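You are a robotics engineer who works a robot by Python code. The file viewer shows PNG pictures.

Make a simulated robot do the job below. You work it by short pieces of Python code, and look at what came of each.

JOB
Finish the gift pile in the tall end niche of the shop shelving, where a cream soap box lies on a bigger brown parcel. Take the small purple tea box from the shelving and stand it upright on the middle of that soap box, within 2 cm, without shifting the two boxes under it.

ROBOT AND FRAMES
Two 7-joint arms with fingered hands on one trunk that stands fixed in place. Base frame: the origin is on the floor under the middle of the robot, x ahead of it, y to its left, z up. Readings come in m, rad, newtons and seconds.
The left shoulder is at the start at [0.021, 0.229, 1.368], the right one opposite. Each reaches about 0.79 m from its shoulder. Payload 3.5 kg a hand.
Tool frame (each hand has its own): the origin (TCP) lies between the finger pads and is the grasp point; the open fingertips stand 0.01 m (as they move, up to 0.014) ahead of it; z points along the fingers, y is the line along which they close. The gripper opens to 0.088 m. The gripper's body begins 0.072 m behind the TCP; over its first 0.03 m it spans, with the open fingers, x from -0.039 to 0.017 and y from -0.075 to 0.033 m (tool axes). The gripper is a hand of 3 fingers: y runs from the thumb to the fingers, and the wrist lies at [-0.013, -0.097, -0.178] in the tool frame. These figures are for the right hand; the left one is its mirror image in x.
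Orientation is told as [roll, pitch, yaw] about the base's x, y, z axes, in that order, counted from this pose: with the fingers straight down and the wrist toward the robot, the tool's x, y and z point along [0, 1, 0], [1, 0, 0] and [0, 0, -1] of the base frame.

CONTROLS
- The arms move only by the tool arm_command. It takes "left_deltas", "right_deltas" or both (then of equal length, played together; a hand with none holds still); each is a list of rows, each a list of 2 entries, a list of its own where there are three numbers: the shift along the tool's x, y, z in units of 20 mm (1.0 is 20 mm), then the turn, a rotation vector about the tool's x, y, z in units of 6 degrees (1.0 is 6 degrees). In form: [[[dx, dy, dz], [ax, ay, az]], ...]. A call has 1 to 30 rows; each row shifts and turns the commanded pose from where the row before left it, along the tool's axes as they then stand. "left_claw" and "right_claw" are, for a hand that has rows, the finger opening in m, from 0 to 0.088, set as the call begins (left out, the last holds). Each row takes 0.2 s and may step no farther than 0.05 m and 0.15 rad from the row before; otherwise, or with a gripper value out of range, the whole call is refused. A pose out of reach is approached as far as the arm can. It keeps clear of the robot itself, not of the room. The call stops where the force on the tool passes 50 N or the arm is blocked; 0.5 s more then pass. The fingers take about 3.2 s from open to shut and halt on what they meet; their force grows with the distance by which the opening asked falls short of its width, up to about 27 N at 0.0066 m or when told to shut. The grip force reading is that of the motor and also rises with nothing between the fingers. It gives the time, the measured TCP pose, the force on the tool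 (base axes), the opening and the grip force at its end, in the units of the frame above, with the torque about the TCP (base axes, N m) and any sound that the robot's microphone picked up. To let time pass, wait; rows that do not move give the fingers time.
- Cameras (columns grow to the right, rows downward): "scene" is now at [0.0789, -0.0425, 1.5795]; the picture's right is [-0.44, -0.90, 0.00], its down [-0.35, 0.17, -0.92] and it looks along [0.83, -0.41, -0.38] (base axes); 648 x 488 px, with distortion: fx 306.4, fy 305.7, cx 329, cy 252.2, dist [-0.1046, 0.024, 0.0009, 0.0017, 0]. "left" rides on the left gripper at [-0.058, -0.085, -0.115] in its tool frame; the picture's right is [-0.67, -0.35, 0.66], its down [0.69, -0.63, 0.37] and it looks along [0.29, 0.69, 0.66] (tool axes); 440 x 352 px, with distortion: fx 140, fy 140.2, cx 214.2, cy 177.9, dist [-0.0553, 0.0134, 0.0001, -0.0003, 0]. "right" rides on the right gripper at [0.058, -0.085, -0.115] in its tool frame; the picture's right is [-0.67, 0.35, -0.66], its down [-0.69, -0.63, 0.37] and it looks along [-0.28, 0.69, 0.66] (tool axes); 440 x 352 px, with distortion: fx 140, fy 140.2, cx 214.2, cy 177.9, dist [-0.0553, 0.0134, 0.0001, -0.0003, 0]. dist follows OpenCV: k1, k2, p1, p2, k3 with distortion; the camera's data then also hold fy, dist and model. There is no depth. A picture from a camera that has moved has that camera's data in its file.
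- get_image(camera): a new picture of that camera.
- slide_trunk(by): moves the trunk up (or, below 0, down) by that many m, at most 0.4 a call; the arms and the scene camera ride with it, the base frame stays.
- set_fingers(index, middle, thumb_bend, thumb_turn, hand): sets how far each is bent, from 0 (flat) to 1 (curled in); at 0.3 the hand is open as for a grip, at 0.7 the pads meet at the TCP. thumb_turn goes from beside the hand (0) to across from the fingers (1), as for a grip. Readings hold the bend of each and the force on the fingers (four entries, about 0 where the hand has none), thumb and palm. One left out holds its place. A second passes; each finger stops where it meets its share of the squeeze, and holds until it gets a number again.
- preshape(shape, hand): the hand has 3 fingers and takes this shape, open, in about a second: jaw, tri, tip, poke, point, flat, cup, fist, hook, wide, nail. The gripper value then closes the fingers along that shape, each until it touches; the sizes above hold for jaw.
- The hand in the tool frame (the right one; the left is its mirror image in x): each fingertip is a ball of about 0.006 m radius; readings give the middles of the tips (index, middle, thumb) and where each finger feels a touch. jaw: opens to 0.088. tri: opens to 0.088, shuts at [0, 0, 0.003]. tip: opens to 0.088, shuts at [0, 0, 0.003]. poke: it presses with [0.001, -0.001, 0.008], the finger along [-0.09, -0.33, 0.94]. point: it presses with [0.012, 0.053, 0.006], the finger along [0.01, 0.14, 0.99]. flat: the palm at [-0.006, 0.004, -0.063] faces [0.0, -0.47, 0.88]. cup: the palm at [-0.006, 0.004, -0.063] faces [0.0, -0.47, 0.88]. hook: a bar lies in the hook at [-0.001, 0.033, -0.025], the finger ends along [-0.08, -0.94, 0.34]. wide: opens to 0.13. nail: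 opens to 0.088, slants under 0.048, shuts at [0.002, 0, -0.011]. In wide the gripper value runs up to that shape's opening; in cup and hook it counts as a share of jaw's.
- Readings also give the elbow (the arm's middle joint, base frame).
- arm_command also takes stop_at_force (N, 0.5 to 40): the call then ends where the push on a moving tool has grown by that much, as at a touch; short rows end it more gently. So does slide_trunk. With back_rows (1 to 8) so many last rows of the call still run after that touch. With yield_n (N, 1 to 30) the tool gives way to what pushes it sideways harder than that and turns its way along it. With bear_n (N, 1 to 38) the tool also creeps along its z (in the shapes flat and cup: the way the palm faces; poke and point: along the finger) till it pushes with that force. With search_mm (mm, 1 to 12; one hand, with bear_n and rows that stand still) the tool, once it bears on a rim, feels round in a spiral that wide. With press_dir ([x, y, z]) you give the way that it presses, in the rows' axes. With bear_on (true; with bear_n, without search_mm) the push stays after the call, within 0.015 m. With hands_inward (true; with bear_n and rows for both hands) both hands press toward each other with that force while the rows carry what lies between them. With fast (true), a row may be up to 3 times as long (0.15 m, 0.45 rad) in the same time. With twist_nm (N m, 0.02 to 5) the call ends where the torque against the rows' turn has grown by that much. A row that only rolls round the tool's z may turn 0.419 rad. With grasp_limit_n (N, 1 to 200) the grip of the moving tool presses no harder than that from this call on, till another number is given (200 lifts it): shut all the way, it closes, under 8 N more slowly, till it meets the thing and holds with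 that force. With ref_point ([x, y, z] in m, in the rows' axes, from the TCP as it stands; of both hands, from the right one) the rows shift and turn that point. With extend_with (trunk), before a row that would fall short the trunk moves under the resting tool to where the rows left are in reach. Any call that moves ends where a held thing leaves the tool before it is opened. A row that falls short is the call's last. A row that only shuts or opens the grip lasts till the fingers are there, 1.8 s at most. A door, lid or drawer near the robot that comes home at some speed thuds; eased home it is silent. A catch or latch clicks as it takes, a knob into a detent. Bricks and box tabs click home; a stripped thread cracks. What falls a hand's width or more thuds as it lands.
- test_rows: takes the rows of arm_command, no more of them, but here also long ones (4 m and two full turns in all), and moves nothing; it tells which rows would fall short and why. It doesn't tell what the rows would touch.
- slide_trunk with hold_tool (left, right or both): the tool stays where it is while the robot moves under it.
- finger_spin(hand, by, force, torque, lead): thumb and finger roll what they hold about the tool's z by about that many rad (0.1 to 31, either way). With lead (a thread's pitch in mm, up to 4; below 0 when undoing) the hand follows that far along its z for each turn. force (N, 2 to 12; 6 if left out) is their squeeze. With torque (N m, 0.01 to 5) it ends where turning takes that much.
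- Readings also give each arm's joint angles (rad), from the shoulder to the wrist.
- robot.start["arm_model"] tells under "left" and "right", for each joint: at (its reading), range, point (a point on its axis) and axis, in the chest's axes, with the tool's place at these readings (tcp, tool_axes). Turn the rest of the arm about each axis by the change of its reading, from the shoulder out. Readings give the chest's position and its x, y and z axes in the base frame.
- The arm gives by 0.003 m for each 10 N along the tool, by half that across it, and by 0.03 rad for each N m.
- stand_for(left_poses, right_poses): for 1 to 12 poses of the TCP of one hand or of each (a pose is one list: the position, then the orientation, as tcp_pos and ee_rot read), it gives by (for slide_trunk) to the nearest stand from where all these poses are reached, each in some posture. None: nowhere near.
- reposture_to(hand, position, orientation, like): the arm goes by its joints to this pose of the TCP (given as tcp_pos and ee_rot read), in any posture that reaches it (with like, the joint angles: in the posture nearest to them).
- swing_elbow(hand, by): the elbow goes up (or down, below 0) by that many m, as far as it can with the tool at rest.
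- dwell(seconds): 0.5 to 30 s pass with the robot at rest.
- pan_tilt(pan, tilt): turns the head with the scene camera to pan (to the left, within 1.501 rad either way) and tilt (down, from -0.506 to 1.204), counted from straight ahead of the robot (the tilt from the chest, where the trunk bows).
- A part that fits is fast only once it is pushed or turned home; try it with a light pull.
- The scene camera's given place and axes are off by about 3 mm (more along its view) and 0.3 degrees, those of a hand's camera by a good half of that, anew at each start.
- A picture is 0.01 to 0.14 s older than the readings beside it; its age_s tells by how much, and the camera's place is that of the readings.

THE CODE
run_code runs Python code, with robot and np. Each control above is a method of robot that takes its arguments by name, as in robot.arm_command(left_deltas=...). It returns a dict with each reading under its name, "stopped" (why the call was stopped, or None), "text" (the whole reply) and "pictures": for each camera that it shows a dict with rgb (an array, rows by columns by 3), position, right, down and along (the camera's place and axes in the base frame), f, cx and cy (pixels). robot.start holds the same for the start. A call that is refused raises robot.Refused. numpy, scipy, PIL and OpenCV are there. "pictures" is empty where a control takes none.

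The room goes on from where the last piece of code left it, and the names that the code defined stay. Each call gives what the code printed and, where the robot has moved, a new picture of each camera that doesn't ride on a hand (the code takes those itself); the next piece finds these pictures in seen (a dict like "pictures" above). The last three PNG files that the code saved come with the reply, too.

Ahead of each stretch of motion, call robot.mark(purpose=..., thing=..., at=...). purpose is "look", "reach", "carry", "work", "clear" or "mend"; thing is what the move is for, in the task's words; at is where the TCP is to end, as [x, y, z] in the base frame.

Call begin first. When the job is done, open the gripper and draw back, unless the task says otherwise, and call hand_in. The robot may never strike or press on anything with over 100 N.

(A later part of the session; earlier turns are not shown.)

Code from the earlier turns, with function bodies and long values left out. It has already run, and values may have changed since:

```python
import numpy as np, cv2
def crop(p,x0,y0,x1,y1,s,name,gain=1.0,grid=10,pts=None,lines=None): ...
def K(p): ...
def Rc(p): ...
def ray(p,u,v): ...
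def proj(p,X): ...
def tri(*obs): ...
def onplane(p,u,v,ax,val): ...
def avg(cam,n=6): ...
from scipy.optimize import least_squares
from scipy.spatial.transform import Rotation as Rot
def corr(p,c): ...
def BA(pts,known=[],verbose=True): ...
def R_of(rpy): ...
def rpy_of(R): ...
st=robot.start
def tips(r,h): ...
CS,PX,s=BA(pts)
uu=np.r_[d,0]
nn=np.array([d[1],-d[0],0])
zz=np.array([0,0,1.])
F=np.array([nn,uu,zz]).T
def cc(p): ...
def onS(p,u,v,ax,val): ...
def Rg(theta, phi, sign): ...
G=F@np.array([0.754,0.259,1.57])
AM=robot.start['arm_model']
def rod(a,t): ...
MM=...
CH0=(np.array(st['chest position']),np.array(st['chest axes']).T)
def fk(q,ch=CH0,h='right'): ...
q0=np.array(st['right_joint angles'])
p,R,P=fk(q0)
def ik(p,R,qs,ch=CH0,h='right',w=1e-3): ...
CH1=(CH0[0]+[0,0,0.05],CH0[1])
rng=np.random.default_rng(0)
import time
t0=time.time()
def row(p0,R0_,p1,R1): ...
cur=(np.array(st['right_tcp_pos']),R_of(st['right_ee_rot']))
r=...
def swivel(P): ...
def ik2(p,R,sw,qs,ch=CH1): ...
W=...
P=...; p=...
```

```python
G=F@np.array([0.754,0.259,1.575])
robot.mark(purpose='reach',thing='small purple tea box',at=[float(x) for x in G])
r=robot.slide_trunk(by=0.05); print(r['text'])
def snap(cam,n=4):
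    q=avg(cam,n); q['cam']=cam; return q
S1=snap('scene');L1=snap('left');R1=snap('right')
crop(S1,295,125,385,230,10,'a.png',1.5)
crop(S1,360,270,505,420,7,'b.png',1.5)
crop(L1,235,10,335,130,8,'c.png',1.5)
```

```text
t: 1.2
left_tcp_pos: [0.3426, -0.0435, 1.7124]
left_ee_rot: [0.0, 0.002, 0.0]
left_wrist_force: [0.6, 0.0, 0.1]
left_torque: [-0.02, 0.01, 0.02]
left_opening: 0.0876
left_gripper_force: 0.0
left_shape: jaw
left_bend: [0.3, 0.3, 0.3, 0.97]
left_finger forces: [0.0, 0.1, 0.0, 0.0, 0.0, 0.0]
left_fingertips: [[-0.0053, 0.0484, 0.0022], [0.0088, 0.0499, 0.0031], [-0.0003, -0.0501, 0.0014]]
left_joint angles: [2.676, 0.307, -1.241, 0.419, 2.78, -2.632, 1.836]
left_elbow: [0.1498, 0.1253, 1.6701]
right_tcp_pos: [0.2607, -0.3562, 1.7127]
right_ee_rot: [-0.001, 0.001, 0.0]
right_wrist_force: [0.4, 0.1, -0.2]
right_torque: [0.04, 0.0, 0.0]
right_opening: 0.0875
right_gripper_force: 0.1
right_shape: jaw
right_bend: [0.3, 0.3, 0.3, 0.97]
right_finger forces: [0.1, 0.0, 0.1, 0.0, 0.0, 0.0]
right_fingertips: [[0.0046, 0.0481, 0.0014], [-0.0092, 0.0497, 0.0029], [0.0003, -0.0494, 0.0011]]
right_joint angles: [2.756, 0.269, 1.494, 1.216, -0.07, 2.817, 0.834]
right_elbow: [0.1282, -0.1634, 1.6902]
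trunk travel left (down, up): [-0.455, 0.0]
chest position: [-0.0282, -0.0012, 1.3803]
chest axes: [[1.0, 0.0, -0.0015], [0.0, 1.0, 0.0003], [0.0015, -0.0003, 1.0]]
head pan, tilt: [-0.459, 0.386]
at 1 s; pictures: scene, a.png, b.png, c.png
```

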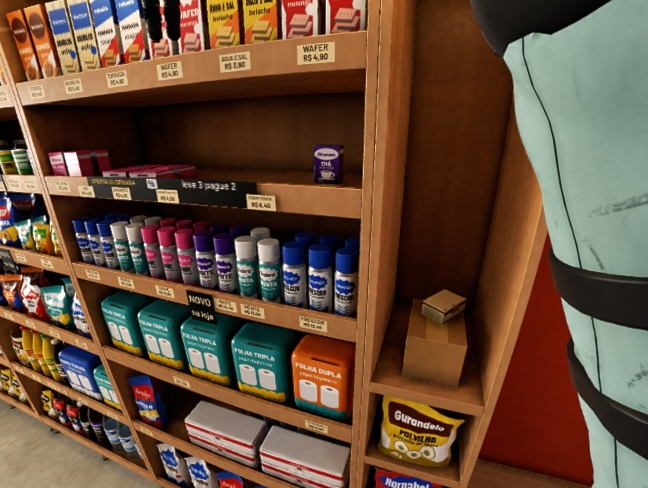

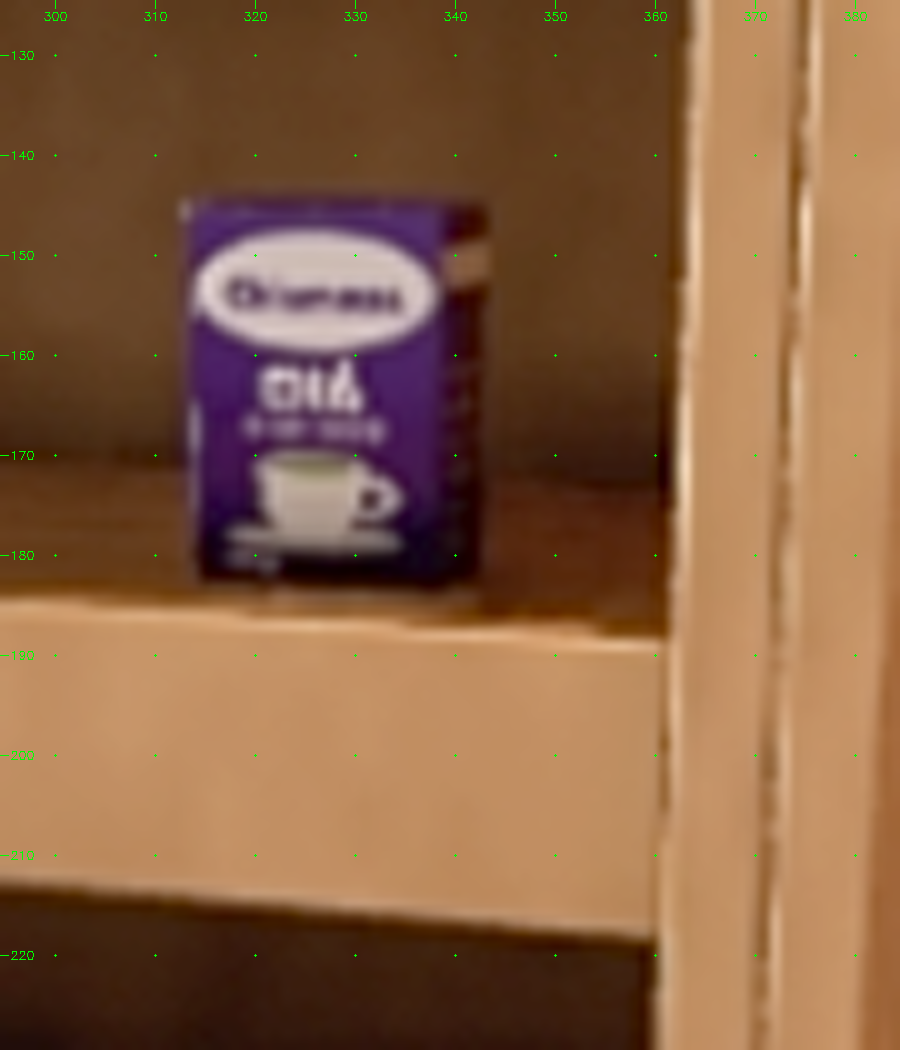

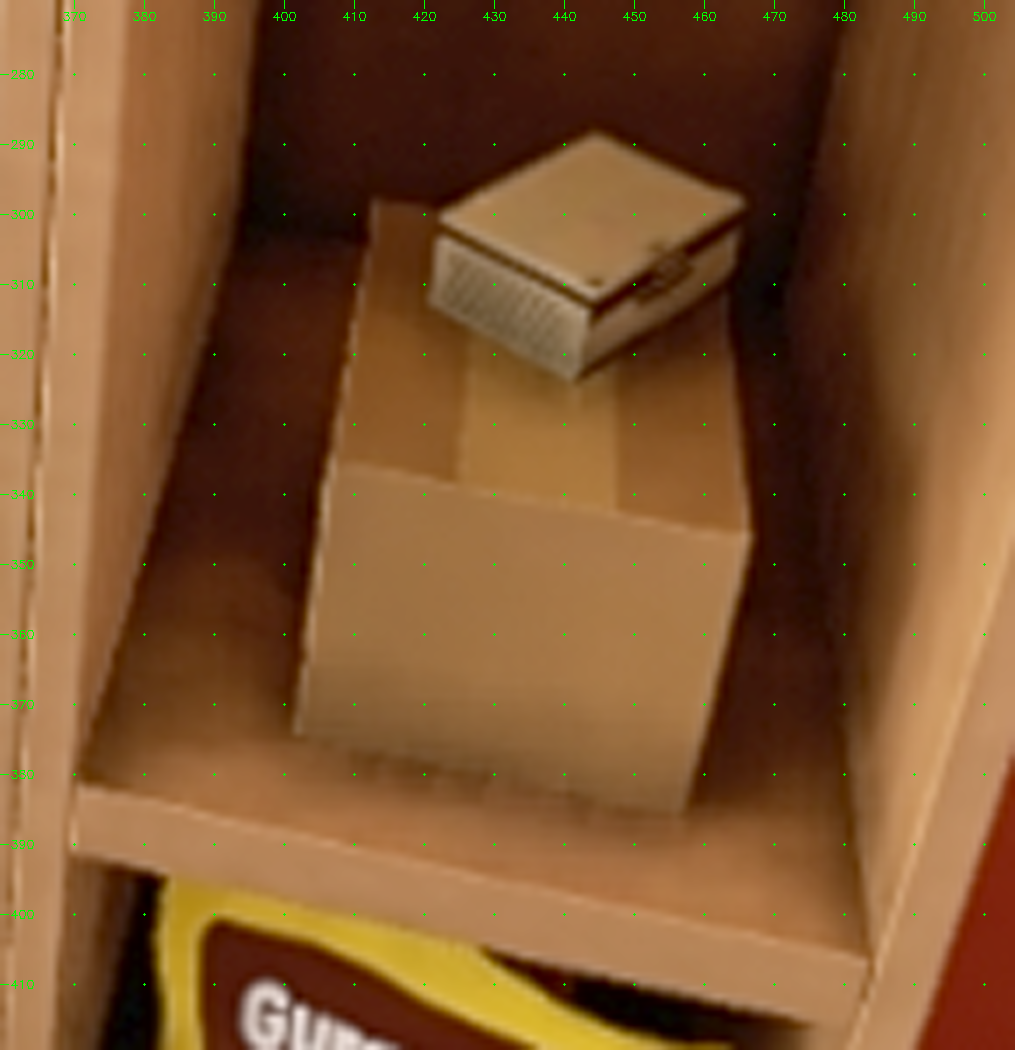

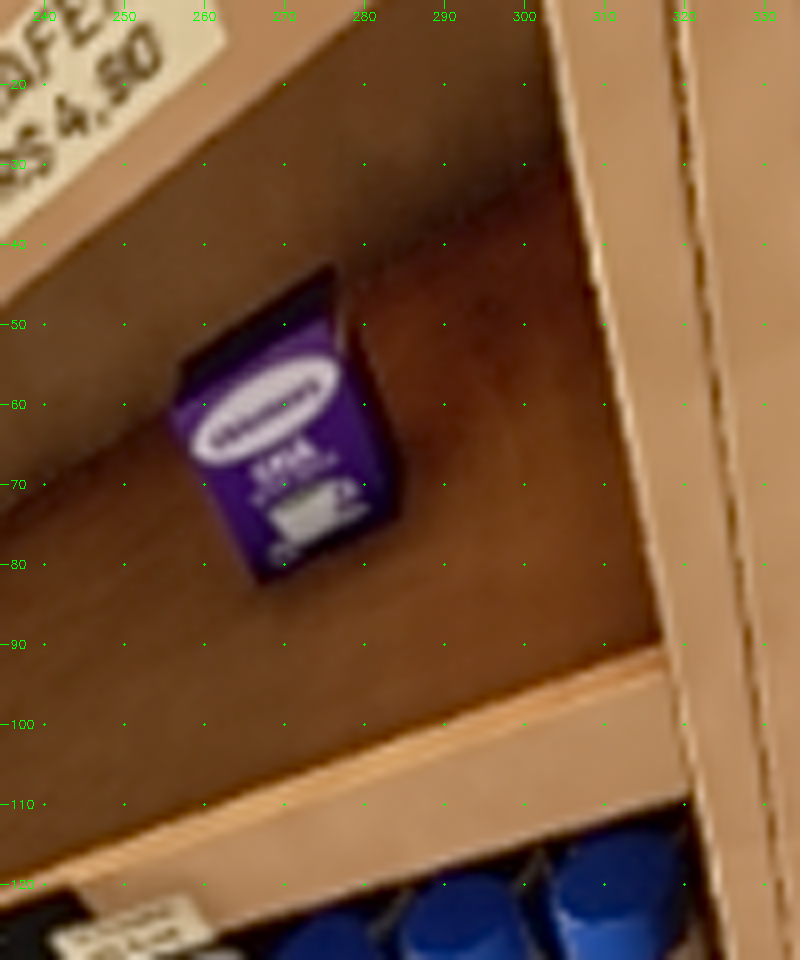

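```python
last=r
def state(r):
    return np.array(r['right_tcp_pos']),R_of(r['right_ee_rot']),np.array(r['right_joint angles']),(np.array(r['chest position']),np.array(r['chest axes']).T)
pc,Rcur,qc,CH1=state(last)
print('tea',onS(S1,314,183,0,0.739),onS(S1,338.5,183.3,0,0.739),onS(S1,313,144.5,0,0.739),onS(S1,339,145,0,0.739))
# obstacles in shelf frame
BOX={'divider':([0.578,0.105,0],[0.93,0.141,2.2]),'rwall':([0.578,-0.147,0],[0.93,-0.127,2.2]),
'lip':([0.578,0.141,1.484],[0.593,1.1,1.535]),'shelf':([0.58,0.141,1.484],[0.93,1.1,1.514]),'upper':([0.578,0.141,1.717],[0.93,1.1,2.2]),
'parcel':([0.62,-0.075,1.12],[0.778,0.044,1.233]),'soap':([0.68,-0.076,1.233],[0.787,0.021,1.266]),'nfloor':([0.578,-0.147,0],[0.93,0.105,1.122]),'cans':([0.578,0.141,0],[0.93,1.1,1.484])}
# hand spheres in tool frame
HS={'thumb':([0,-0.05,0.0],0.008),'finger':([-0.002,0.05,0.0],0.014),'thumb2':([-0.003,-0.05,-0.05],0.018),'fing2':([-0.002,0.045,-0.045],0.02),'palm':([-0.011,0.005,-0.087],0.03),'palm2':([-0.011,-0.047,-0.087],0.03),'neck':([-0.013,-0.064,-0.134],0.04),'wrist':([-0.013,-0.097,-0.178],0.045),'cam':([0.058,-0.085,-0.115],0.015)}
def dbox(x,b): 
    d=np.maximum(np.array(b[0])-x,x-np.array(b[1])); return np.linalg.norm(np.maximum(d,0))+min(d.max(),0)
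def spheres(p,R,P=None,held=None):
    S={k:(p+R@np.array(c),r_) for k,(c,r_) in HS.items()}
    if P is not None:
        for t in (0.15,.3,.5,.75,1): S['fore%.2f'%t]=(P[5]+(P[3]-P[5])*t,0.048)
    if held is not None:
        for i,c in enumerate(held): S['box%d'%i]=(p+R@c,0)
    return S
def clear(p,R,P=None,held=None,n=2,skip=()):
    o=sorted((round(dbox(F.T@c,b)-r_,3),k,bn) for k,(c,r_) in spheres(p,R,P,held).items() for bn,b in BOX.items() if bn not in skip)
    return [(float(a),b,c) for a,b,c in o[:n]]
def leftsph(r):
    p=np.array(r['left_tcp_pos']);R=R_of(r['left_ee_rot']);P=fk(np.array(r['left_joint angles']),state(r)[3],'left')[2]
    S=[(p+R@(np.array(c)*[-1,1,1]),r_) for c,r_ in HS.values()]
    return S+[(P[5]+(P[3]-P[5])*t,0.048) for t in (.25,.5,.75,1)]
LS=leftsph(last)
def cl_left(p,R,P=None,held=None): return round(min(np.linalg.norm(c-c2)-r_-r2 for c,r_ in spheres(p,R,P,held).values() for c2,r2 in LS),3)
def desc(R):
    M=F.T@R; return np.degrees([np.arctan2(M[1,2],M[0,2]),-np.arcsin(np.clip(M[2,2],-1,1)),np.arcsin(M[2,1])]).round(0)
ppre=F@np.array([0.55,0.19,1.60]);Rpre=Rg(-5,15,1)
for sw,qs in [(-30,[1.62,0.24,0.61,0.86,2.32,1.22,1.41]),(-20,[1.65,0.44,0.1,0.68,0.18,-1.32,-0.65])]:
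    q,e=ik2(ppre,Rpre,sw,np.array(qs),CH1); print(q,e)
    for t in np.linspace(0,1,11):
        p,R,P=fk(qc+(q-qc)*t,CH1); print(round(t,1),(F.T@p).round(3),desc(R),'wr',(P[5]@F).round(2),'el',P[3].round(2),round(swivel(P)),clear(p,R,P,n=1),cl_left(p,R,P))
```

```text
tea [0.739  0.289  1.5124] [0.739  0.2303 1.5145] [0.739  0.2895 1.5977] [0.739  0.2296 1.5971]
[ 1.6236 -0.2576  0.6838  1.8214  1.7668  1.9645  0.7045] 1.4222504386015679e-09
0.0 [ 0.434 -0.069  1.715] [-121.   90.   -0.] wr [ 0.37 -0.15  1.89] el [ 0.13 -0.16  1.69] -121 [(0.114, 'palm', 'rwall')] 0.123
0.1 [ 0.454 -0.049  1.701] [-35.  85.   1.] wr [ 0.38 -0.12  1.88] el [ 0.16 -0.15  1.67] -107 [(0.113, 'palm', 'rwall')] 0.107
0.2 [ 0.475 -0.029  1.688] [-33.  78.   2.] wr [ 0.39 -0.09  1.86] el [ 0.19 -0.14  1.65] -94 [(0.105, 'fing2', 'divider')] 0.099
0.3 [ 0.495 -0.009  1.676] [-32.  71.   3.] wr [ 0.39 -0.06  1.84] el [ 0.22 -0.13  1.63] -82 [(0.078, 'fing2', 'divider')] 0.09
0.4 [0.514 0.012 1.664] [-30.  63.   3.] wr [ 0.4  -0.03  1.82] el [ 0.24 -0.12  1.6 ] -71 [(0.049, 'finger', 'divider')] 0.091
0.5 [0.531 0.035 1.654] [-27.  55.   4.] wr [ 0.4  -0.01  1.8 ] el [ 0.26 -0.12  1.57] -62 [(0.02, 'finger', 'divider')] 0.091
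0.6 [0.545 0.061 1.644] [-25.  47.   4.] wr [0.4  0.02 1.78] el [ 0.28 -0.11  1.53] -53 [(-0.006, 'finger', 'divider')] 0.099
0.7 [0.555 0.09  1.634] [-21.  38.   3.] wr [0.39 0.05 1.75] el [ 0.29 -0.1   1.5 ] -46 [(-0.012, 'finger', 'divider')] 0.102
0.8 [0.56  0.121 1.623] [-17.  30.   2.] wr [0.39 0.07 1.72] el [ 0.29 -0.1   1.46] -39 [(0.013, 'finger', 'divider')] 0.104
0.9 [0.558 0.155 1.612] [-11.  22.   1.] wr [0.38 0.09 1.69] el [ 0.3  -0.09  1.43] -34 [(0.022, 'thumb', 'divider')] 0.106
1.0 [0.55 0.19 1.6 ] [-5. 15.  0.] wr [0.37 0.11 1.66] el [ 0.29 -0.09  1.39] -30 [(0.024, 'thumb', 'divider')] 0.105
[ 1.5413 -0.1465  0.5313  1.817   0.0928 -2.0958 -0.9684] 1.387124387680479e-09
0.0 [ 0.434 -0.069  1.715] [-121.   90.   -0.] wr [ 0.37 -0.15  1.89] el [ 0.13 -0.16  1.69] -121 [(0.114, 'palm', 'rwall')] 0.123
0.1 [ 0.453 -0.16   1.691] [-83.  54. -23.] wr [ 0.38 -0.12  1.88] el [ 0.16 -0.16  1.67] -107 [(0.076, 'finger', 'rwall')] 0.109
0.2 [ 0.454 -0.236  1.727] [-85.  18. -49.] wr [ 0.39 -0.1   1.86] el [ 0.19 -0.15  1.65] -94 [(0.085, 'fing2', 'rwall')] 0.101
0.3 [ 0.447 -0.264  1.805] [-83. -17. -62.] wr [ 0.4  -0.07  1.84] el [ 0.22 -0.14  1.63] -82 [(0.103, 'palm', 'rwall')] 0.094
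0.4 [ 0.445 -0.23   1.892] [-71. -48. -42.] wr [ 0.4  -0.04  1.82] el [ 0.25 -0.14  1.6 ] -70 [(0.114, 'palm', 'rwall')] 0.1
0.5 [ 0.455 -0.142  1.953] [-23. -64.  -9.] wr [ 0.4  -0.02  1.8 ] el [ 0.27 -0.13  1.56] -59 [(0.118, 'finger', 'rwall')] 0.103
0.6 [ 0.477 -0.026  1.963] [ 21. -49.  26.] wr [0.4  0.01 1.78] el [ 0.29 -0.13  1.53] -49 [(0.109, 'finger', 'rwall')] 0.113
0.7 [0.507 0.087 1.915] [ 28. -25.  62.] wr [0.39 0.04 1.75] el [ 0.3  -0.13  1.49] -40 [(0.051, 'thumb', 'divider')] 0.115
0.8 [0.533 0.168 1.822] [23. -3. 73.] wr [0.39 0.06 1.72] el [ 0.31 -0.12  1.46] -32 [(0.028, 'thumb', 'upper')] 0.115
0.9 [0.549 0.202 1.708] [10. 11. 38.] wr [0.38 0.09 1.69] el [ 0.31 -0.12  1.42] -25 [(0.015, 'finger', 'upper')] 0.112
1.0 [0.55 0.19 1.6 ] [-5. 15.  0.] wr [0.37 0.11 1.66] el [ 0.31 -0.12  1.38] -20 [(0.024, 'thumb', 'divider')] 0.105
at 1 s; pictures: none, as the robot has not moved
```

```python
from scipy.interpolate import PchipInterpolator
def pose(w): return F@np.array(w[:3]),Rg(w[3],w[4],1)
def rows_from(cur,poses):
    out=[]
    for ps in poses: out.append(row(*cur,*ps)); cur=ps
    return out
appr=[(0.475,-0.01,1.675,-35,70),(0.51,0.065,1.64,-25,47),(0.525,0.14,1.615,-14,28),(0.545,0.205,1.605,-7,17),(0.60,0.245,1.605,-10,17),(0.68,0.265,1.595,-13,17),(0.754,0.259,1.575,-13,17)]
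carry=[(0.74,0.26,1.592,-13,17),(0.68,0.26,1.61,-12,17),(0.60,0.245,1.615,-9,17),(0.54,0.21,1.605,-5,17),(0.525,0.17,1.53,-5,17),(0.525,0.11,1.44,-10,17),(0.535,0.04,1.38,-17,17),(0.60,0.0,1.365,-23,17),(0.70,-0.025,1.355,-25,17),(0.733,-0.028,1.33,-25,17),(0.65,-0.005,1.36,-25,17),(0.55,0.0,1.38,-25,17)]
chain=appr+carry
r=robot.test_rows(right_deltas=rows_from((pc,Rcur),[pose(w) for w in chain])); print(r['text'])
q=qc.copy()
for i,w in enumerate(chain):
    p,R=pose(w); ok=[]
    for sw in range(-100,61,10):
        q_,e=ik2(p,R,sw,q,CH1); rg=MM['right']['rg']
        if e<1e-4 and (q_>rg[:,0]).all() and (q_<rg[:,1]).all(): ok.append((sw,q_))
    sw,q=ok[len(ok)//2]; P=fk(q,CH1)[2]
    print(i+1,w,(ok[0][0],ok[-1][0]),q.round(2),clear(p,R,P,n=3),cl_left(p,R,P))
```

```text
right hand would fall short: row 1, 2, 3, 4, 5, 6, 7, 8, 9, 10, 11, 12, 13, 14, 15, 16, 17, 18, 19 (row 1: the arm would meet the robot's body; short by 0.051 m and 0.244 rad; another posture of the arm reaches the last pose; with extend_with the robot looks for a place from which the rows are in reach)
right fingertips at the last pose, as now bent (base frame): [[0.433, -0.37, 1.377], [0.436, -0.375, 1.39], [0.34, -0.405, 1.382]]
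1 (0.475, -0.01, 1.675, -35, 70) (-100, -80) [2.53 0.06 1.38 1.42 0.42 2.46 0.79] [(0.091, 'finger', 'divider'), (0.093, 'fing2', 'divider'), (0.118, 'fing2', 'upper')] 0.086
2 (0.51, 0.065, 1.64, -25, 47) (-100, -40) [ 2.34 -0.2   1.34  1.63  0.91  2.03  0.81] [(0.032, 'finger', 'divider'), (0.055, 'fing2', 'divider'), (0.07, 'fing2', 'upper')] 0.065
3 (0.525, 0.14, 1.615, -14, 28) (-100, 60) [ 1.78 -0.2   0.71  1.77  1.34  2.3   0.62] [(0.048, 'finger', 'divider'), (0.058, 'thumb', 'divider'), (0.075, 'fing2', 'divider')] 0.085
4 (0.545, 0.205, 1.605, -7, 17) (-100, 60) [1.46 0.19 0.15 1.73 1.95 2.37 0.99] [(0.034, 'thumb', 'divider'), (0.063, 'finger', 'lip'), (0.07, 'thumb2', 'divider')] 0.081
5 (0.6, 0.245, 1.605, -10, 17) (-100, 50) [ 1.62 -0.09  0.58  1.44  1.9   1.77  1.11] [(0.047, 'thumb', 'divider'), (0.053, 'thumb2', 'divider'), (0.06, 'finger', 'lip')] 0.079
6 (0.68, 0.265, 1.595, -13, 17) (-100, 40) [1.71 0.01 0.78 1.07 1.96 1.39 1.33] [(0.038, 'neck', 'upper'), (0.041, 'cam', 'lip'), (0.055, 'wrist', 'upper')] 0.131
7 (0.754, 0.259, 1.575, -13, 17) (-100, 30) [1.72 0.21 0.79 0.74 2.12 1.15 1.47] [(0.009, 'fore0.15', 'divider'), (0.011, 'cam', 'lip'), (0.016, 'wrist', 'divider')] 0.192
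8 (0.74, 0.26, 1.592, -13, 17) (-100, 30) [1.75 0.19 0.79 0.76 2.08 1.2  1.46] [(0.019, 'fore0.15', 'divider'), (0.019, 'wrist', 'upper'), (0.02, 'cam', 'lip')] 0.175
9 (0.68, 0.26, 1.61, -12, 17) (-100, 40) [1.74 0.04 0.78 1.05 1.98 1.41 1.3 ] [(0.024, 'neck', 'upper'), (0.041, 'palm', 'upper'), (0.041, 'palm2', 'upper')] 0.128
10 (0.6, 0.245, 1.615, -9, 17) (-100, 50) [ 1.64 -0.07  0.59  1.42  1.92  1.78  1.1 ] [(0.047, 'thumb', 'divider'), (0.052, 'thumb2', 'divider'), (0.057, 'palm', 'upper')] 0.079
11 (0.54, 0.21, 1.605, -5, 17) (-100, 60) [1.46 0.19 0.15 1.73 1.98 2.38 0.98] [(0.039, 'thumb', 'divider'), (0.065, 'finger', 'lip'), (0.074, 'thumb', 'lip')] 0.081
12 (0.525, 0.17, 1.53, -5, 17) (-30, 60) [1.21 0.32 0.02 2.07 1.94 2.64 0.93] [(0.034, 'finger', 'lip'), (0.039, 'finger', 'shelf'), (0.049, 'thumb', 'divider')] 0.132
13 (0.525, 0.11, 1.44, -10, 17) (-20, 60) [0.88 0.34 0.02 2.37 1.88 2.64 0.96] [(0.03, 'finger', 'cans'), (0.033, 'finger', 'divider'), (0.047, 'finger', 'lip')] 0.216
Traceback (most recent call last):
  File "code13", line 18, in <module>
    sw,q=ok[len(ok)//2]; P=fk(q,CH1)[2]
         ~~^^^^^^^^^^^^
IndexError: list index out of range
at 1 s; pictures: scene
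```

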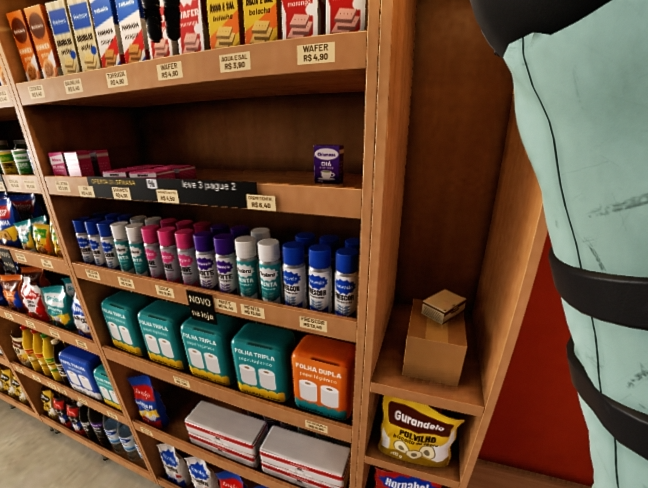

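```python
def test(poses,cur=None):
    cur=cur or state(last)[:2]
    r=robot.test_rows(right_deltas=rows_from(cur,poses)); return r['text'].split('\n')[0][:330]
for nm,d in [('n',nn),('-n',-nn),('u',uu),('-u',-uu),('z',zz),('-z',-zz)]:
    print(nm,test([(pc+0.06*d,Rcur)]))
wr=np.array([-0.013,-0.097,-0.178]); w0=pc+Rcur@wr
for th,ph in [(-45,70),(-45,50),(-45,30),(-30,50),(-60,50)]:
    R=Rg(th,ph,1); print(th,ph,F.T@(w0-R@wr),test([(w0-R@wr,R)]))
qpre=ik2(F@np.array([0.53,0.19,1.60]),Rpre,-30,np.array([1.62,0.24,0.61,0.86,2.32,1.22,1.41]),CH1)[0]
print(test([fk(qc+(qpre-qc)*t,CH1)[:2] for t in np.linspace(0,1,13)[1:]]))
```

```text
n every row is in reach
-n right hand would fall short: row 1 (row 1: the arm would meet the robot's body; short by 0.024 m and 0.0 rad; another posture of the arm reaches the last pose; with extend_with the robot looks for a place from which the rows are in reach)
u every row is in reach
-u every row is in reach
z every row is in reach
-z right hand would fall short: row 1 (row 1: the arm would meet the robot's body; short by 0.026 m and 0.0 rad; another posture of the arm reaches the last pose; with extend_with the robot looks for a place from which the rows are in reach)
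-45 70 [ 0.4796 -0.1115  1.7191] every row is in reach
-45 50 [ 0.519  -0.1509  1.7461] every row is in reach
-45 30 [ 0.5496 -0.1815  1.7906] every row is in reach
-30 50 [ 0.5156 -0.1139  1.7461] every row is in reach
-60 50 [ 0.5128 -0.1876  1.7461] every row is in reach
right hand would fall short: row 2, 3, 4, 5, 6, 7, 8, 9, 10, 11, 12 (row 2: the arm would meet the robot's body; short by 0.014 m and 0.052 rad; another posture of the arm reaches the last pose; with extend_with the robot looks for a place from which the rows are in reach)
at 1 s; pictures: scene
```

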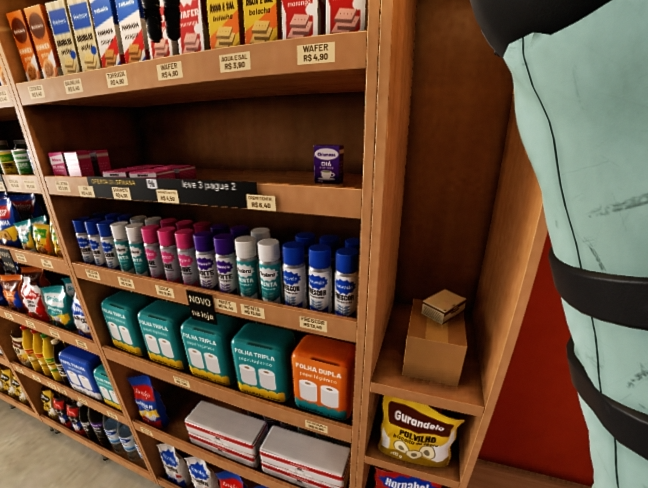

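```python
def wpose(n,u,z,th,ph):
    R=Rg(th,ph,1); return F@np.array([n,u,z])-R@wr,R
tail=[pose(w) for w in appr[3:]]
cands={
'A':[(0.39,-0.11,1.88,-40,70),(0.39,-0.04,1.84,-30,50),(0.38,0.04,1.76,-18,30)],
'B':[(0.42,-0.13,1.88,-45,75),(0.42,-0.08,1.82,-45,55),(0.40,0.0,1.75,-30,35),(0.37,0.07,1.7,-15,22)],
'C':[(0.38,-0.16,1.88,-40,60),(0.37,-0.14,1.8,-30,35),(0.36,-0.05,1.72,-20,20),(0.36,0.05,1.68,-12,15)],
'D':[(0.40,-0.05,1.88,-35,75),(0.40,0.05,1.84,-25,55),(0.39,0.11,1.76,-12,35)],
}
for k,c in cands.items():
    ps=[wpose(*w) for w in c]
    print(k,[(F.T@p).round(3) for p,R in ps],[clear(*x,n=1)[0][0] for x in ps]); print('   ',test(ps+tail))
for n_,u_,z_,th,ph,sw in [(0.50,0.19,1.61,-5,15,-25),(0.51,0.21,1.61,-5,17,-25),(0.52,0.23,1.61,-5,17,-25),(0.52,0.25,1.61,-8,17,-25)]:
    q,e=ik2(*pose((n_,u_,z_,th,ph)),sw,np.array([1.62,0.24,0.61,0.86,2.32,1.22,1.41]),CH1); print(q,e)
    L=[fk(qc+(q-qc)*t,CH1) for t in np.linspace(0,1,21)]
    print(min(clear(*x,n=1)[0] for x in L),min(cl_left(*x) for x in L))
```

```text
A [array([ 0.49 , -0.067,  1.708]), array([ 0.529, -0.008,  1.695]), array([0.55 , 0.087, 1.66 ])] [0.096, 0.059, -0.003]
    right hand would fall short: row 2 (row 2: the arm would meet the robot's body; short by 0.061 m and 0.332 rad; another posture of the arm reaches the last pose; with extend_with the robot looks for a place from which the rows are in reach)
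B [array([ 0.512, -0.085,  1.705]), array([ 0.553, -0.076,  1.667]), array([0.568, 0.015, 1.637]), array([0.55 , 0.122, 1.621])] [0.059, 0.054, 0.018, 0.019]
    every row is in reach
C [array([ 0.502, -0.136,  1.719]), array([ 0.538, -0.125,  1.687]), array([ 0.546, -0.015,  1.647]), array([0.545, 0.11 , 1.621])] [0.037, 0.033, 0.06, 0.014]
    right hand would fall short: row 2 (row 2: the arm would meet the robot's body; short by 0.018 m and 0.175 rad; another posture of the arm reaches the last pose; with extend_with the robot looks for a place from which the rows are in reach)
D [array([0.483, 0.01 , 1.705]), array([0.524, 0.099, 1.687]), array([0.545, 0.176, 1.647])] [0.071, 0.018, 0.035]
    right hand would fall short: row 2, 3, 4, 5, 6, 7 (row 2: the arm would meet the robot's body; short by 0.101 m and 0.384 rad; another posture of the arm reaches the last pose; with extend_with the robot looks for a place from which the rows are in reach)
[ 1.6581 -0.336   0.6106  1.8867  1.6052  2.0762  0.6626] 1.5786867596088833e-09
(0.022, 'finger', 'divider') 0.065
[ 1.6716 -0.3141  0.6283  1.7893  1.643   2.0335  0.7585] 1.4676540845731857e-09
(0.015, 'finger', 'divider') 0.062
[ 1.6735 -0.3039  0.64    1.7067  1.6999  1.9483  0.8521] 1.2561397113744935e-09
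(0.008, 'finger', 'divider') 0.055
[ 1.6975 -0.3337  0.6605  1.6116  1.6718  1.8315  0.9895] 1.0525766799243978e-09
(0.007, 'finger', 'divider') 0.028
at 1 s; pictures: scene
```

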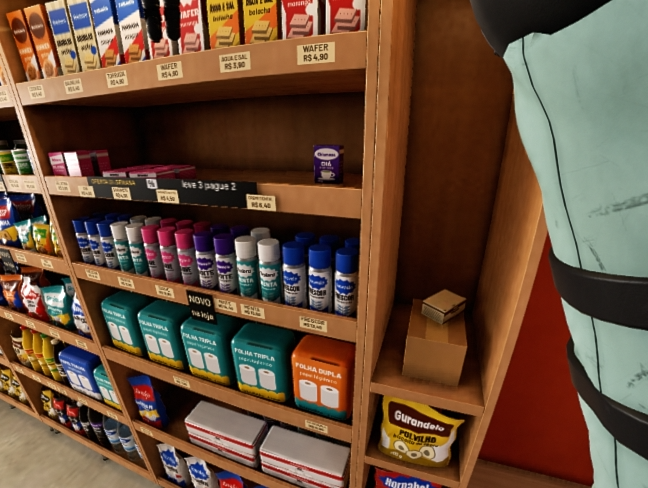

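```python
def smooth(poses,N,ease=True):
    # poses: list of (p,R) incl. start ; returns N poses along a smooth curve
    Rref=poses[len(poses)//2][1]
    X=np.array([np.r_[F.T@p,Rot.from_matrix(Rref.T@R).as_rotvec()] for p,R in poses])
    d=np.r_[0,np.cumsum(np.linalg.norm(np.diff(X,axis=0)*[1,1,1,.25,.25,.25],axis=1))]
    f=PchipInterpolator(d/d[-1],X)
    if ease:
        v=np.minimum(1,np.minimum(np.arange(1,N+1),np.arange(N,0,-1))/3.0); s=np.cumsum(v)/v.sum()
    else: s=np.arange(1,N+1)/N
    return [(F@x[:3],Rref@Rot.from_rotvec(x[3:]).as_matrix()) for x in f(s)]
cands={
'B1':[(0.505,-0.078,1.703,-45,75),(0.54,-0.06,1.667,-44,55),(0.53,0.02,1.635,-28,35),(0.52,0.12,1.617,-14,22),(0.545,0.215,1.605,-7,17)],
'B2':[(0.50,-0.07,1.703,-43,75),(0.535,-0.05,1.667,-40,55),(0.525,0.03,1.635,-24,35),(0.52,0.13,1.617,-12,22),(0.545,0.215,1.605,-7,17)],
'B3':[(0.512,-0.075,1.705,-45,75),(0.553,-0.07,1.667,-45,55),(0.535,0.015,1.637,-30,35),(0.52,0.122,1.62,-15,22),(0.545,0.215,1.605,-7,17)],
}
carry=[(0.74,0.26,1.592,-13,17),(0.68,0.26,1.61,-12,17),(0.60,0.245,1.615,-9,17),(0.54,0.21,1.615,-7,17),(0.52,0.12,1.60,-14,17),(0.535,0.02,1.57,-24,17),(0.62,-0.02,1.50,-28,17),(0.70,-0.028,1.41,-28,17),(0.733,-0.028,1.36,-28,17),(0.733,-0.028,1.325,-28,17),(0.67,0.0,1.36,-28,17),(0.58,0.0,1.45,-28,17)]
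for k,c in cands.items():
    ps=smooth([(pc,Rcur)]+[pose(w) for w in c],22)
    print(k,min(clear(*x,n=1)[0] for x in ps),min(cl_left(*x) for x in ps)); print('   ',test(ps+tail[1:]))
    print('   ',test([pose(w) for w in c]+tail[1:]+[pose(w) for w in carry]))
```

```text
B1 (0.02, 'finger', 'divider') 0.073
    every row is in reach
    every row is in reach
B2 (0.023, 'finger', 'divider') 0.073
    every row is in reach
    every row is in reach
B3 (0.017, 'finger', 'divider') 0.073
    every row is in reach
    every row is in reach
at 1 s; pictures: scene
```

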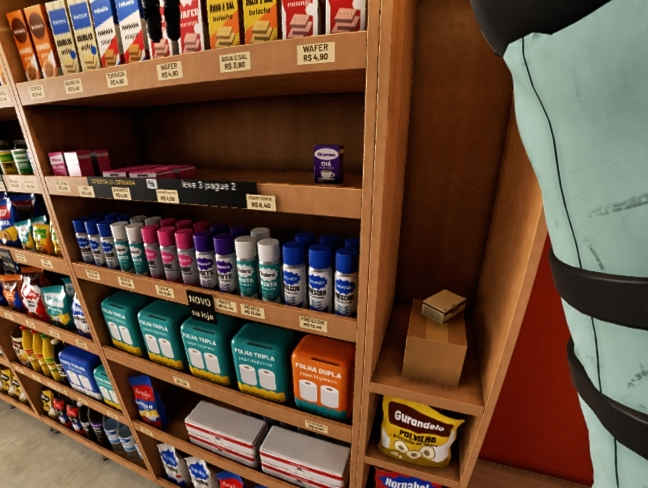

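```python
c=[(0.498,-0.07,1.703,-43,75),(0.53,-0.05,1.667,-40,55),(0.518,0.03,1.635,-24,35),(0.518,0.13,1.617,-12,22),(0.55,0.22,1.605,-7,17)]
ps=smooth([(pc,Rcur)]+[pose(w) for w in c],22)
t=test(ps+tail[1:]); print(min(clear(*x,n=1)[0] for x in ps),t)
def go(ps,**kw):
    global last,CMD
    rows=rows_from(CMD,ps)
    print('max step',max(np.linalg.norm(a)*.02 for a,b in rows),max(np.linalg.norm(b)*np.radians(6) for a,b in rows))
    last=robot.arm_command(right_deltas=rows,**kw); CMD=ps[-1]; report()
def report():
    p,R,q,ch=state(last); P=fk(q,ch)[2]
    print('stopped',last['stopped']); print('\n'.join(l for l in last['text'].split('\n') if not l.startswith('left')))
    print('tcp',F.T@p,desc(R),'cmd',F.T@CMD[0],'swivel',swivel(P),'el',P[3]@F,'wr',P[5]@F,clear(p,R,P,n=3))
CMD=(pc,Rcur)
if t.startswith('every'):
    robot.mark(purpose='reach',thing='small purple tea box',at=[float(x) for x in ps[-1][0]])
    go(ps)
    S2=snap('scene');L2=snap('left');R2=snap('right')
    crop(S2,0,0,648,488,2,'a.png',1.2,grid=40);crop(L2,0,0,440,352,3,'b.png',1.2,grid=40);crop(R2,0,0,440,352,3,'c.png',1.2,grid=40)
```

```text
(0.028, 'finger', 'divider') every row is in reach
max step 0.027861936816317986 0.1009221852028168
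stopped None
t: 6.8
right_tcp_pos: [0.5408, -0.2332, 1.608]
right_ee_rot: [-1.276, -0.007, 0.663]
right_wrist_force: [0.4, 0.9, -0.2]
right_torque: [0.0, 0.0, 0.02]
right_opening: 0.0876
right_gripper_force: 0.2
right_shape: jaw
right_bend: [0.3, 0.3, 0.3, 0.97]
right_finger forces: [0.1, 0.1, 0.0, 0.0, 0.0, 0.0]
right_fingertips: [[0.0046, 0.0481, 0.0014], [-0.0092, 0.0497, 0.0029], [0.0003, -0.0494, 0.0011]]
right_joint angles: [1.478, 0.187, 0.138, 1.682, 1.983, 2.323, 1.052]
right_elbow: [0.3312, -0.2054, 1.3926]
right joints allow a turn about the tool's z of: [1.396, -1.396]
trunk travel left (down, up): [-0.455, 0.0]
chest position: [-0.0276, -0.0, 1.3804]
chest axes: [[1.0, 0.0, -0.002], [0.0, 1.0, 0.0006], [0.002, -0.0006, 1.0]]
head pan, tilt: [-0.459, 0.386]
tcp [0.5476 0.2167 1.608 ] [-7. 17.  0.] cmd [0.55  0.22  1.605] swivel 11.176132482028034 el [0.3799 0.0891 1.3902] wr [0.3674 0.1416 1.6725] [(0.037, 'thumb', 'divider'), (0.065, 'finger', 'lip'), (0.071, 'thumb2', 'divider')]
at 7 s; pictures: scene, a.png, b.png, c.png
```

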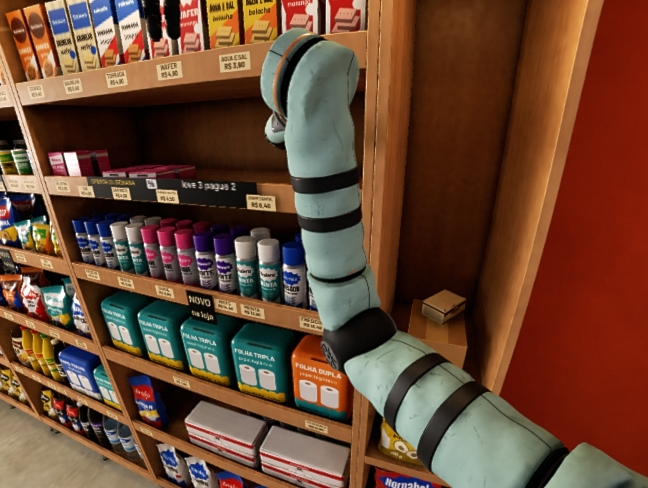

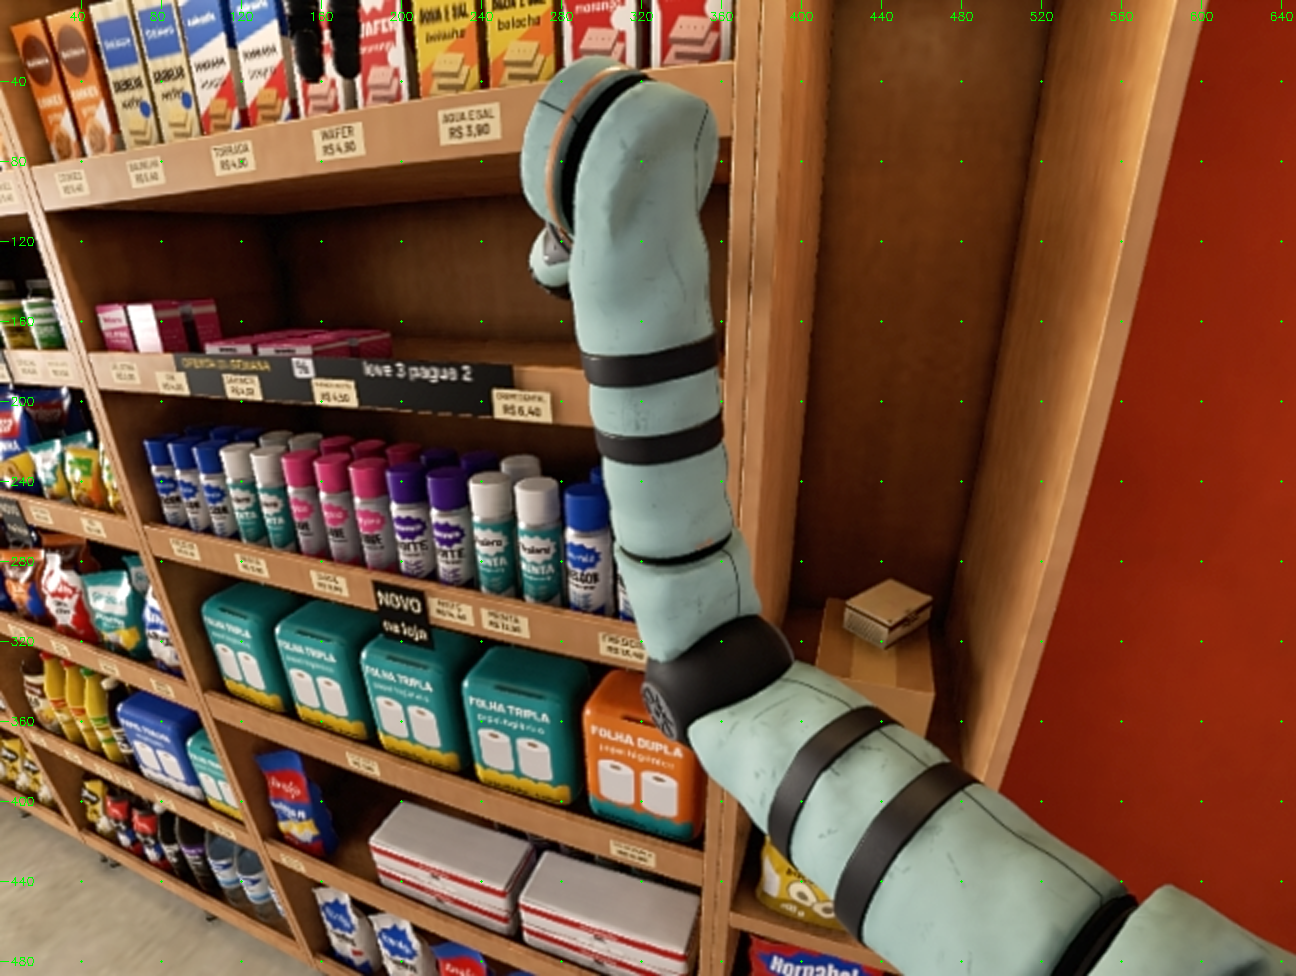

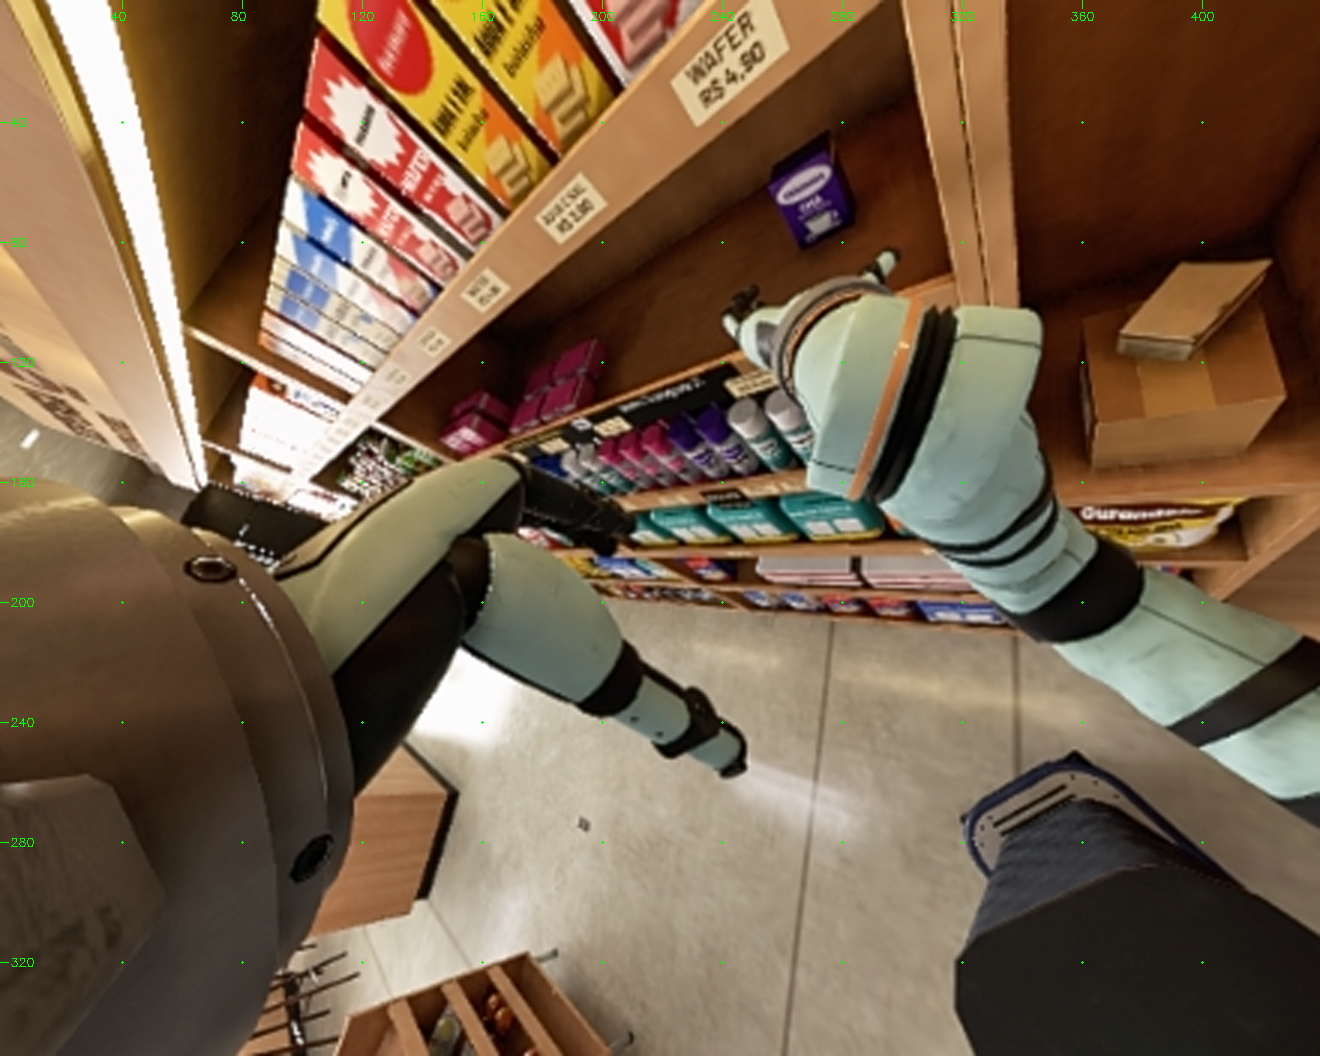

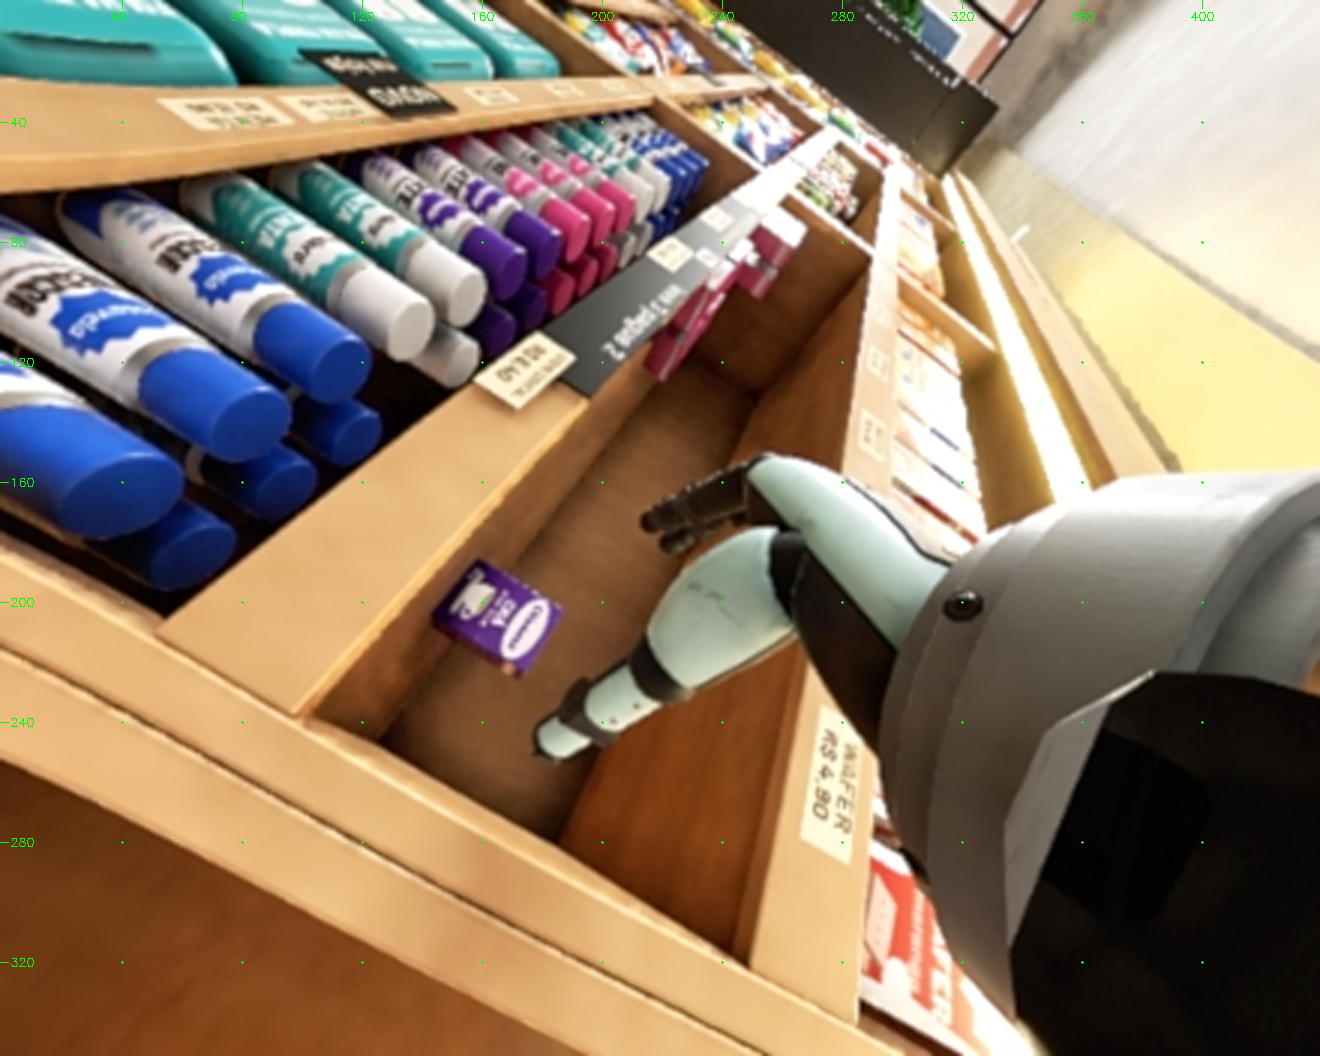

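```python
p,R,q,ch=state(last)
def fkax(q,ch,h='right'):
    m=MM[h]; R=ch[1].copy(); A=[]
    for i in range(7):
        A.append(R@m['ax'][i]); R=R@rod(m['ax'][i],q[i]-m['at'][i])
    return np.array(A)
P=fk(q,ch)[2];A=fkax(q,ch); print(A@F, fk(q,ch)[0]-p)
def circ(c,a,r_,n=16):
    e1=np.cross(a,[.3,.2,1]);e1/=np.linalg.norm(e1);e2=np.cross(a,e1)
    return [c+r_*(np.cos(t)*e1+np.sin(t)*e2) for t in np.linspace(0,2*np.pi,n+1)]
def seg(L): return list(zip(L[:-1],L[1:]))
w=P[5]
lines=seg(circ(w,A[5],0.038))+seg(circ(w-0.03*A[5],A[5],0.035))+seg(circ(w+0.025*A[5],A[5],0.035))+seg(circ(w+0.07*A[6],A[6],0.035))+seg(circ(w-0.08*A[4],A[4],0.032))
crop(cc(S2),230,10,400,230,4,'a.png',1.2,grid=20,lines=lines);crop(cc(L2),220,60,400,220,5,'b.png',1.2,grid=20,lines=lines)
crop(cc(R2),130,170,210,245,12,'c.png',1.2,pts=[proj(cc(R2),PX[k]) for k in PX if k.startswith('tea')])
for k in ['lip top R','lip bot R','up lip bot R','wf BL','wf TL','wf TR','wf BR','cr TL','cr TR','cr BR','cr BL']: print(k,proj(cc(R2),PX[k]))
```

```text
[[ 0.6746 -0.6763  0.2957]
 [ 0.1415 -0.2747 -0.9511]
 [ 0.6438  0.7554 -0.1224]
 [ 0.7643 -0.6271  0.1502]
 [-0.1079  0.1053  0.9886]
 [ 0.1852  0.8826  0.4321]
 [ 0.8336  0.5033 -0.2278]] [-0.0016  0.0025  0.0013]
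lip top R [ 97.2593 238.9993]
lip bot R [ 49.0925 210.2992]
up lip bot R [252.4575 325.4905]
wf BL [276.4698 235.7047]
wf TL [289.901  244.6214]
wf TR [284.9729 290.2085]
wf BR [268.0542 280.3561]
cr TL [193.7516 119.0065]
cr TR [173.8817 135.9691]
cr BR [158.7768 125.563 ]
cr BL [181.0209 109.4176]
at 7 s; pictures: a.png, b.png, c.png
```

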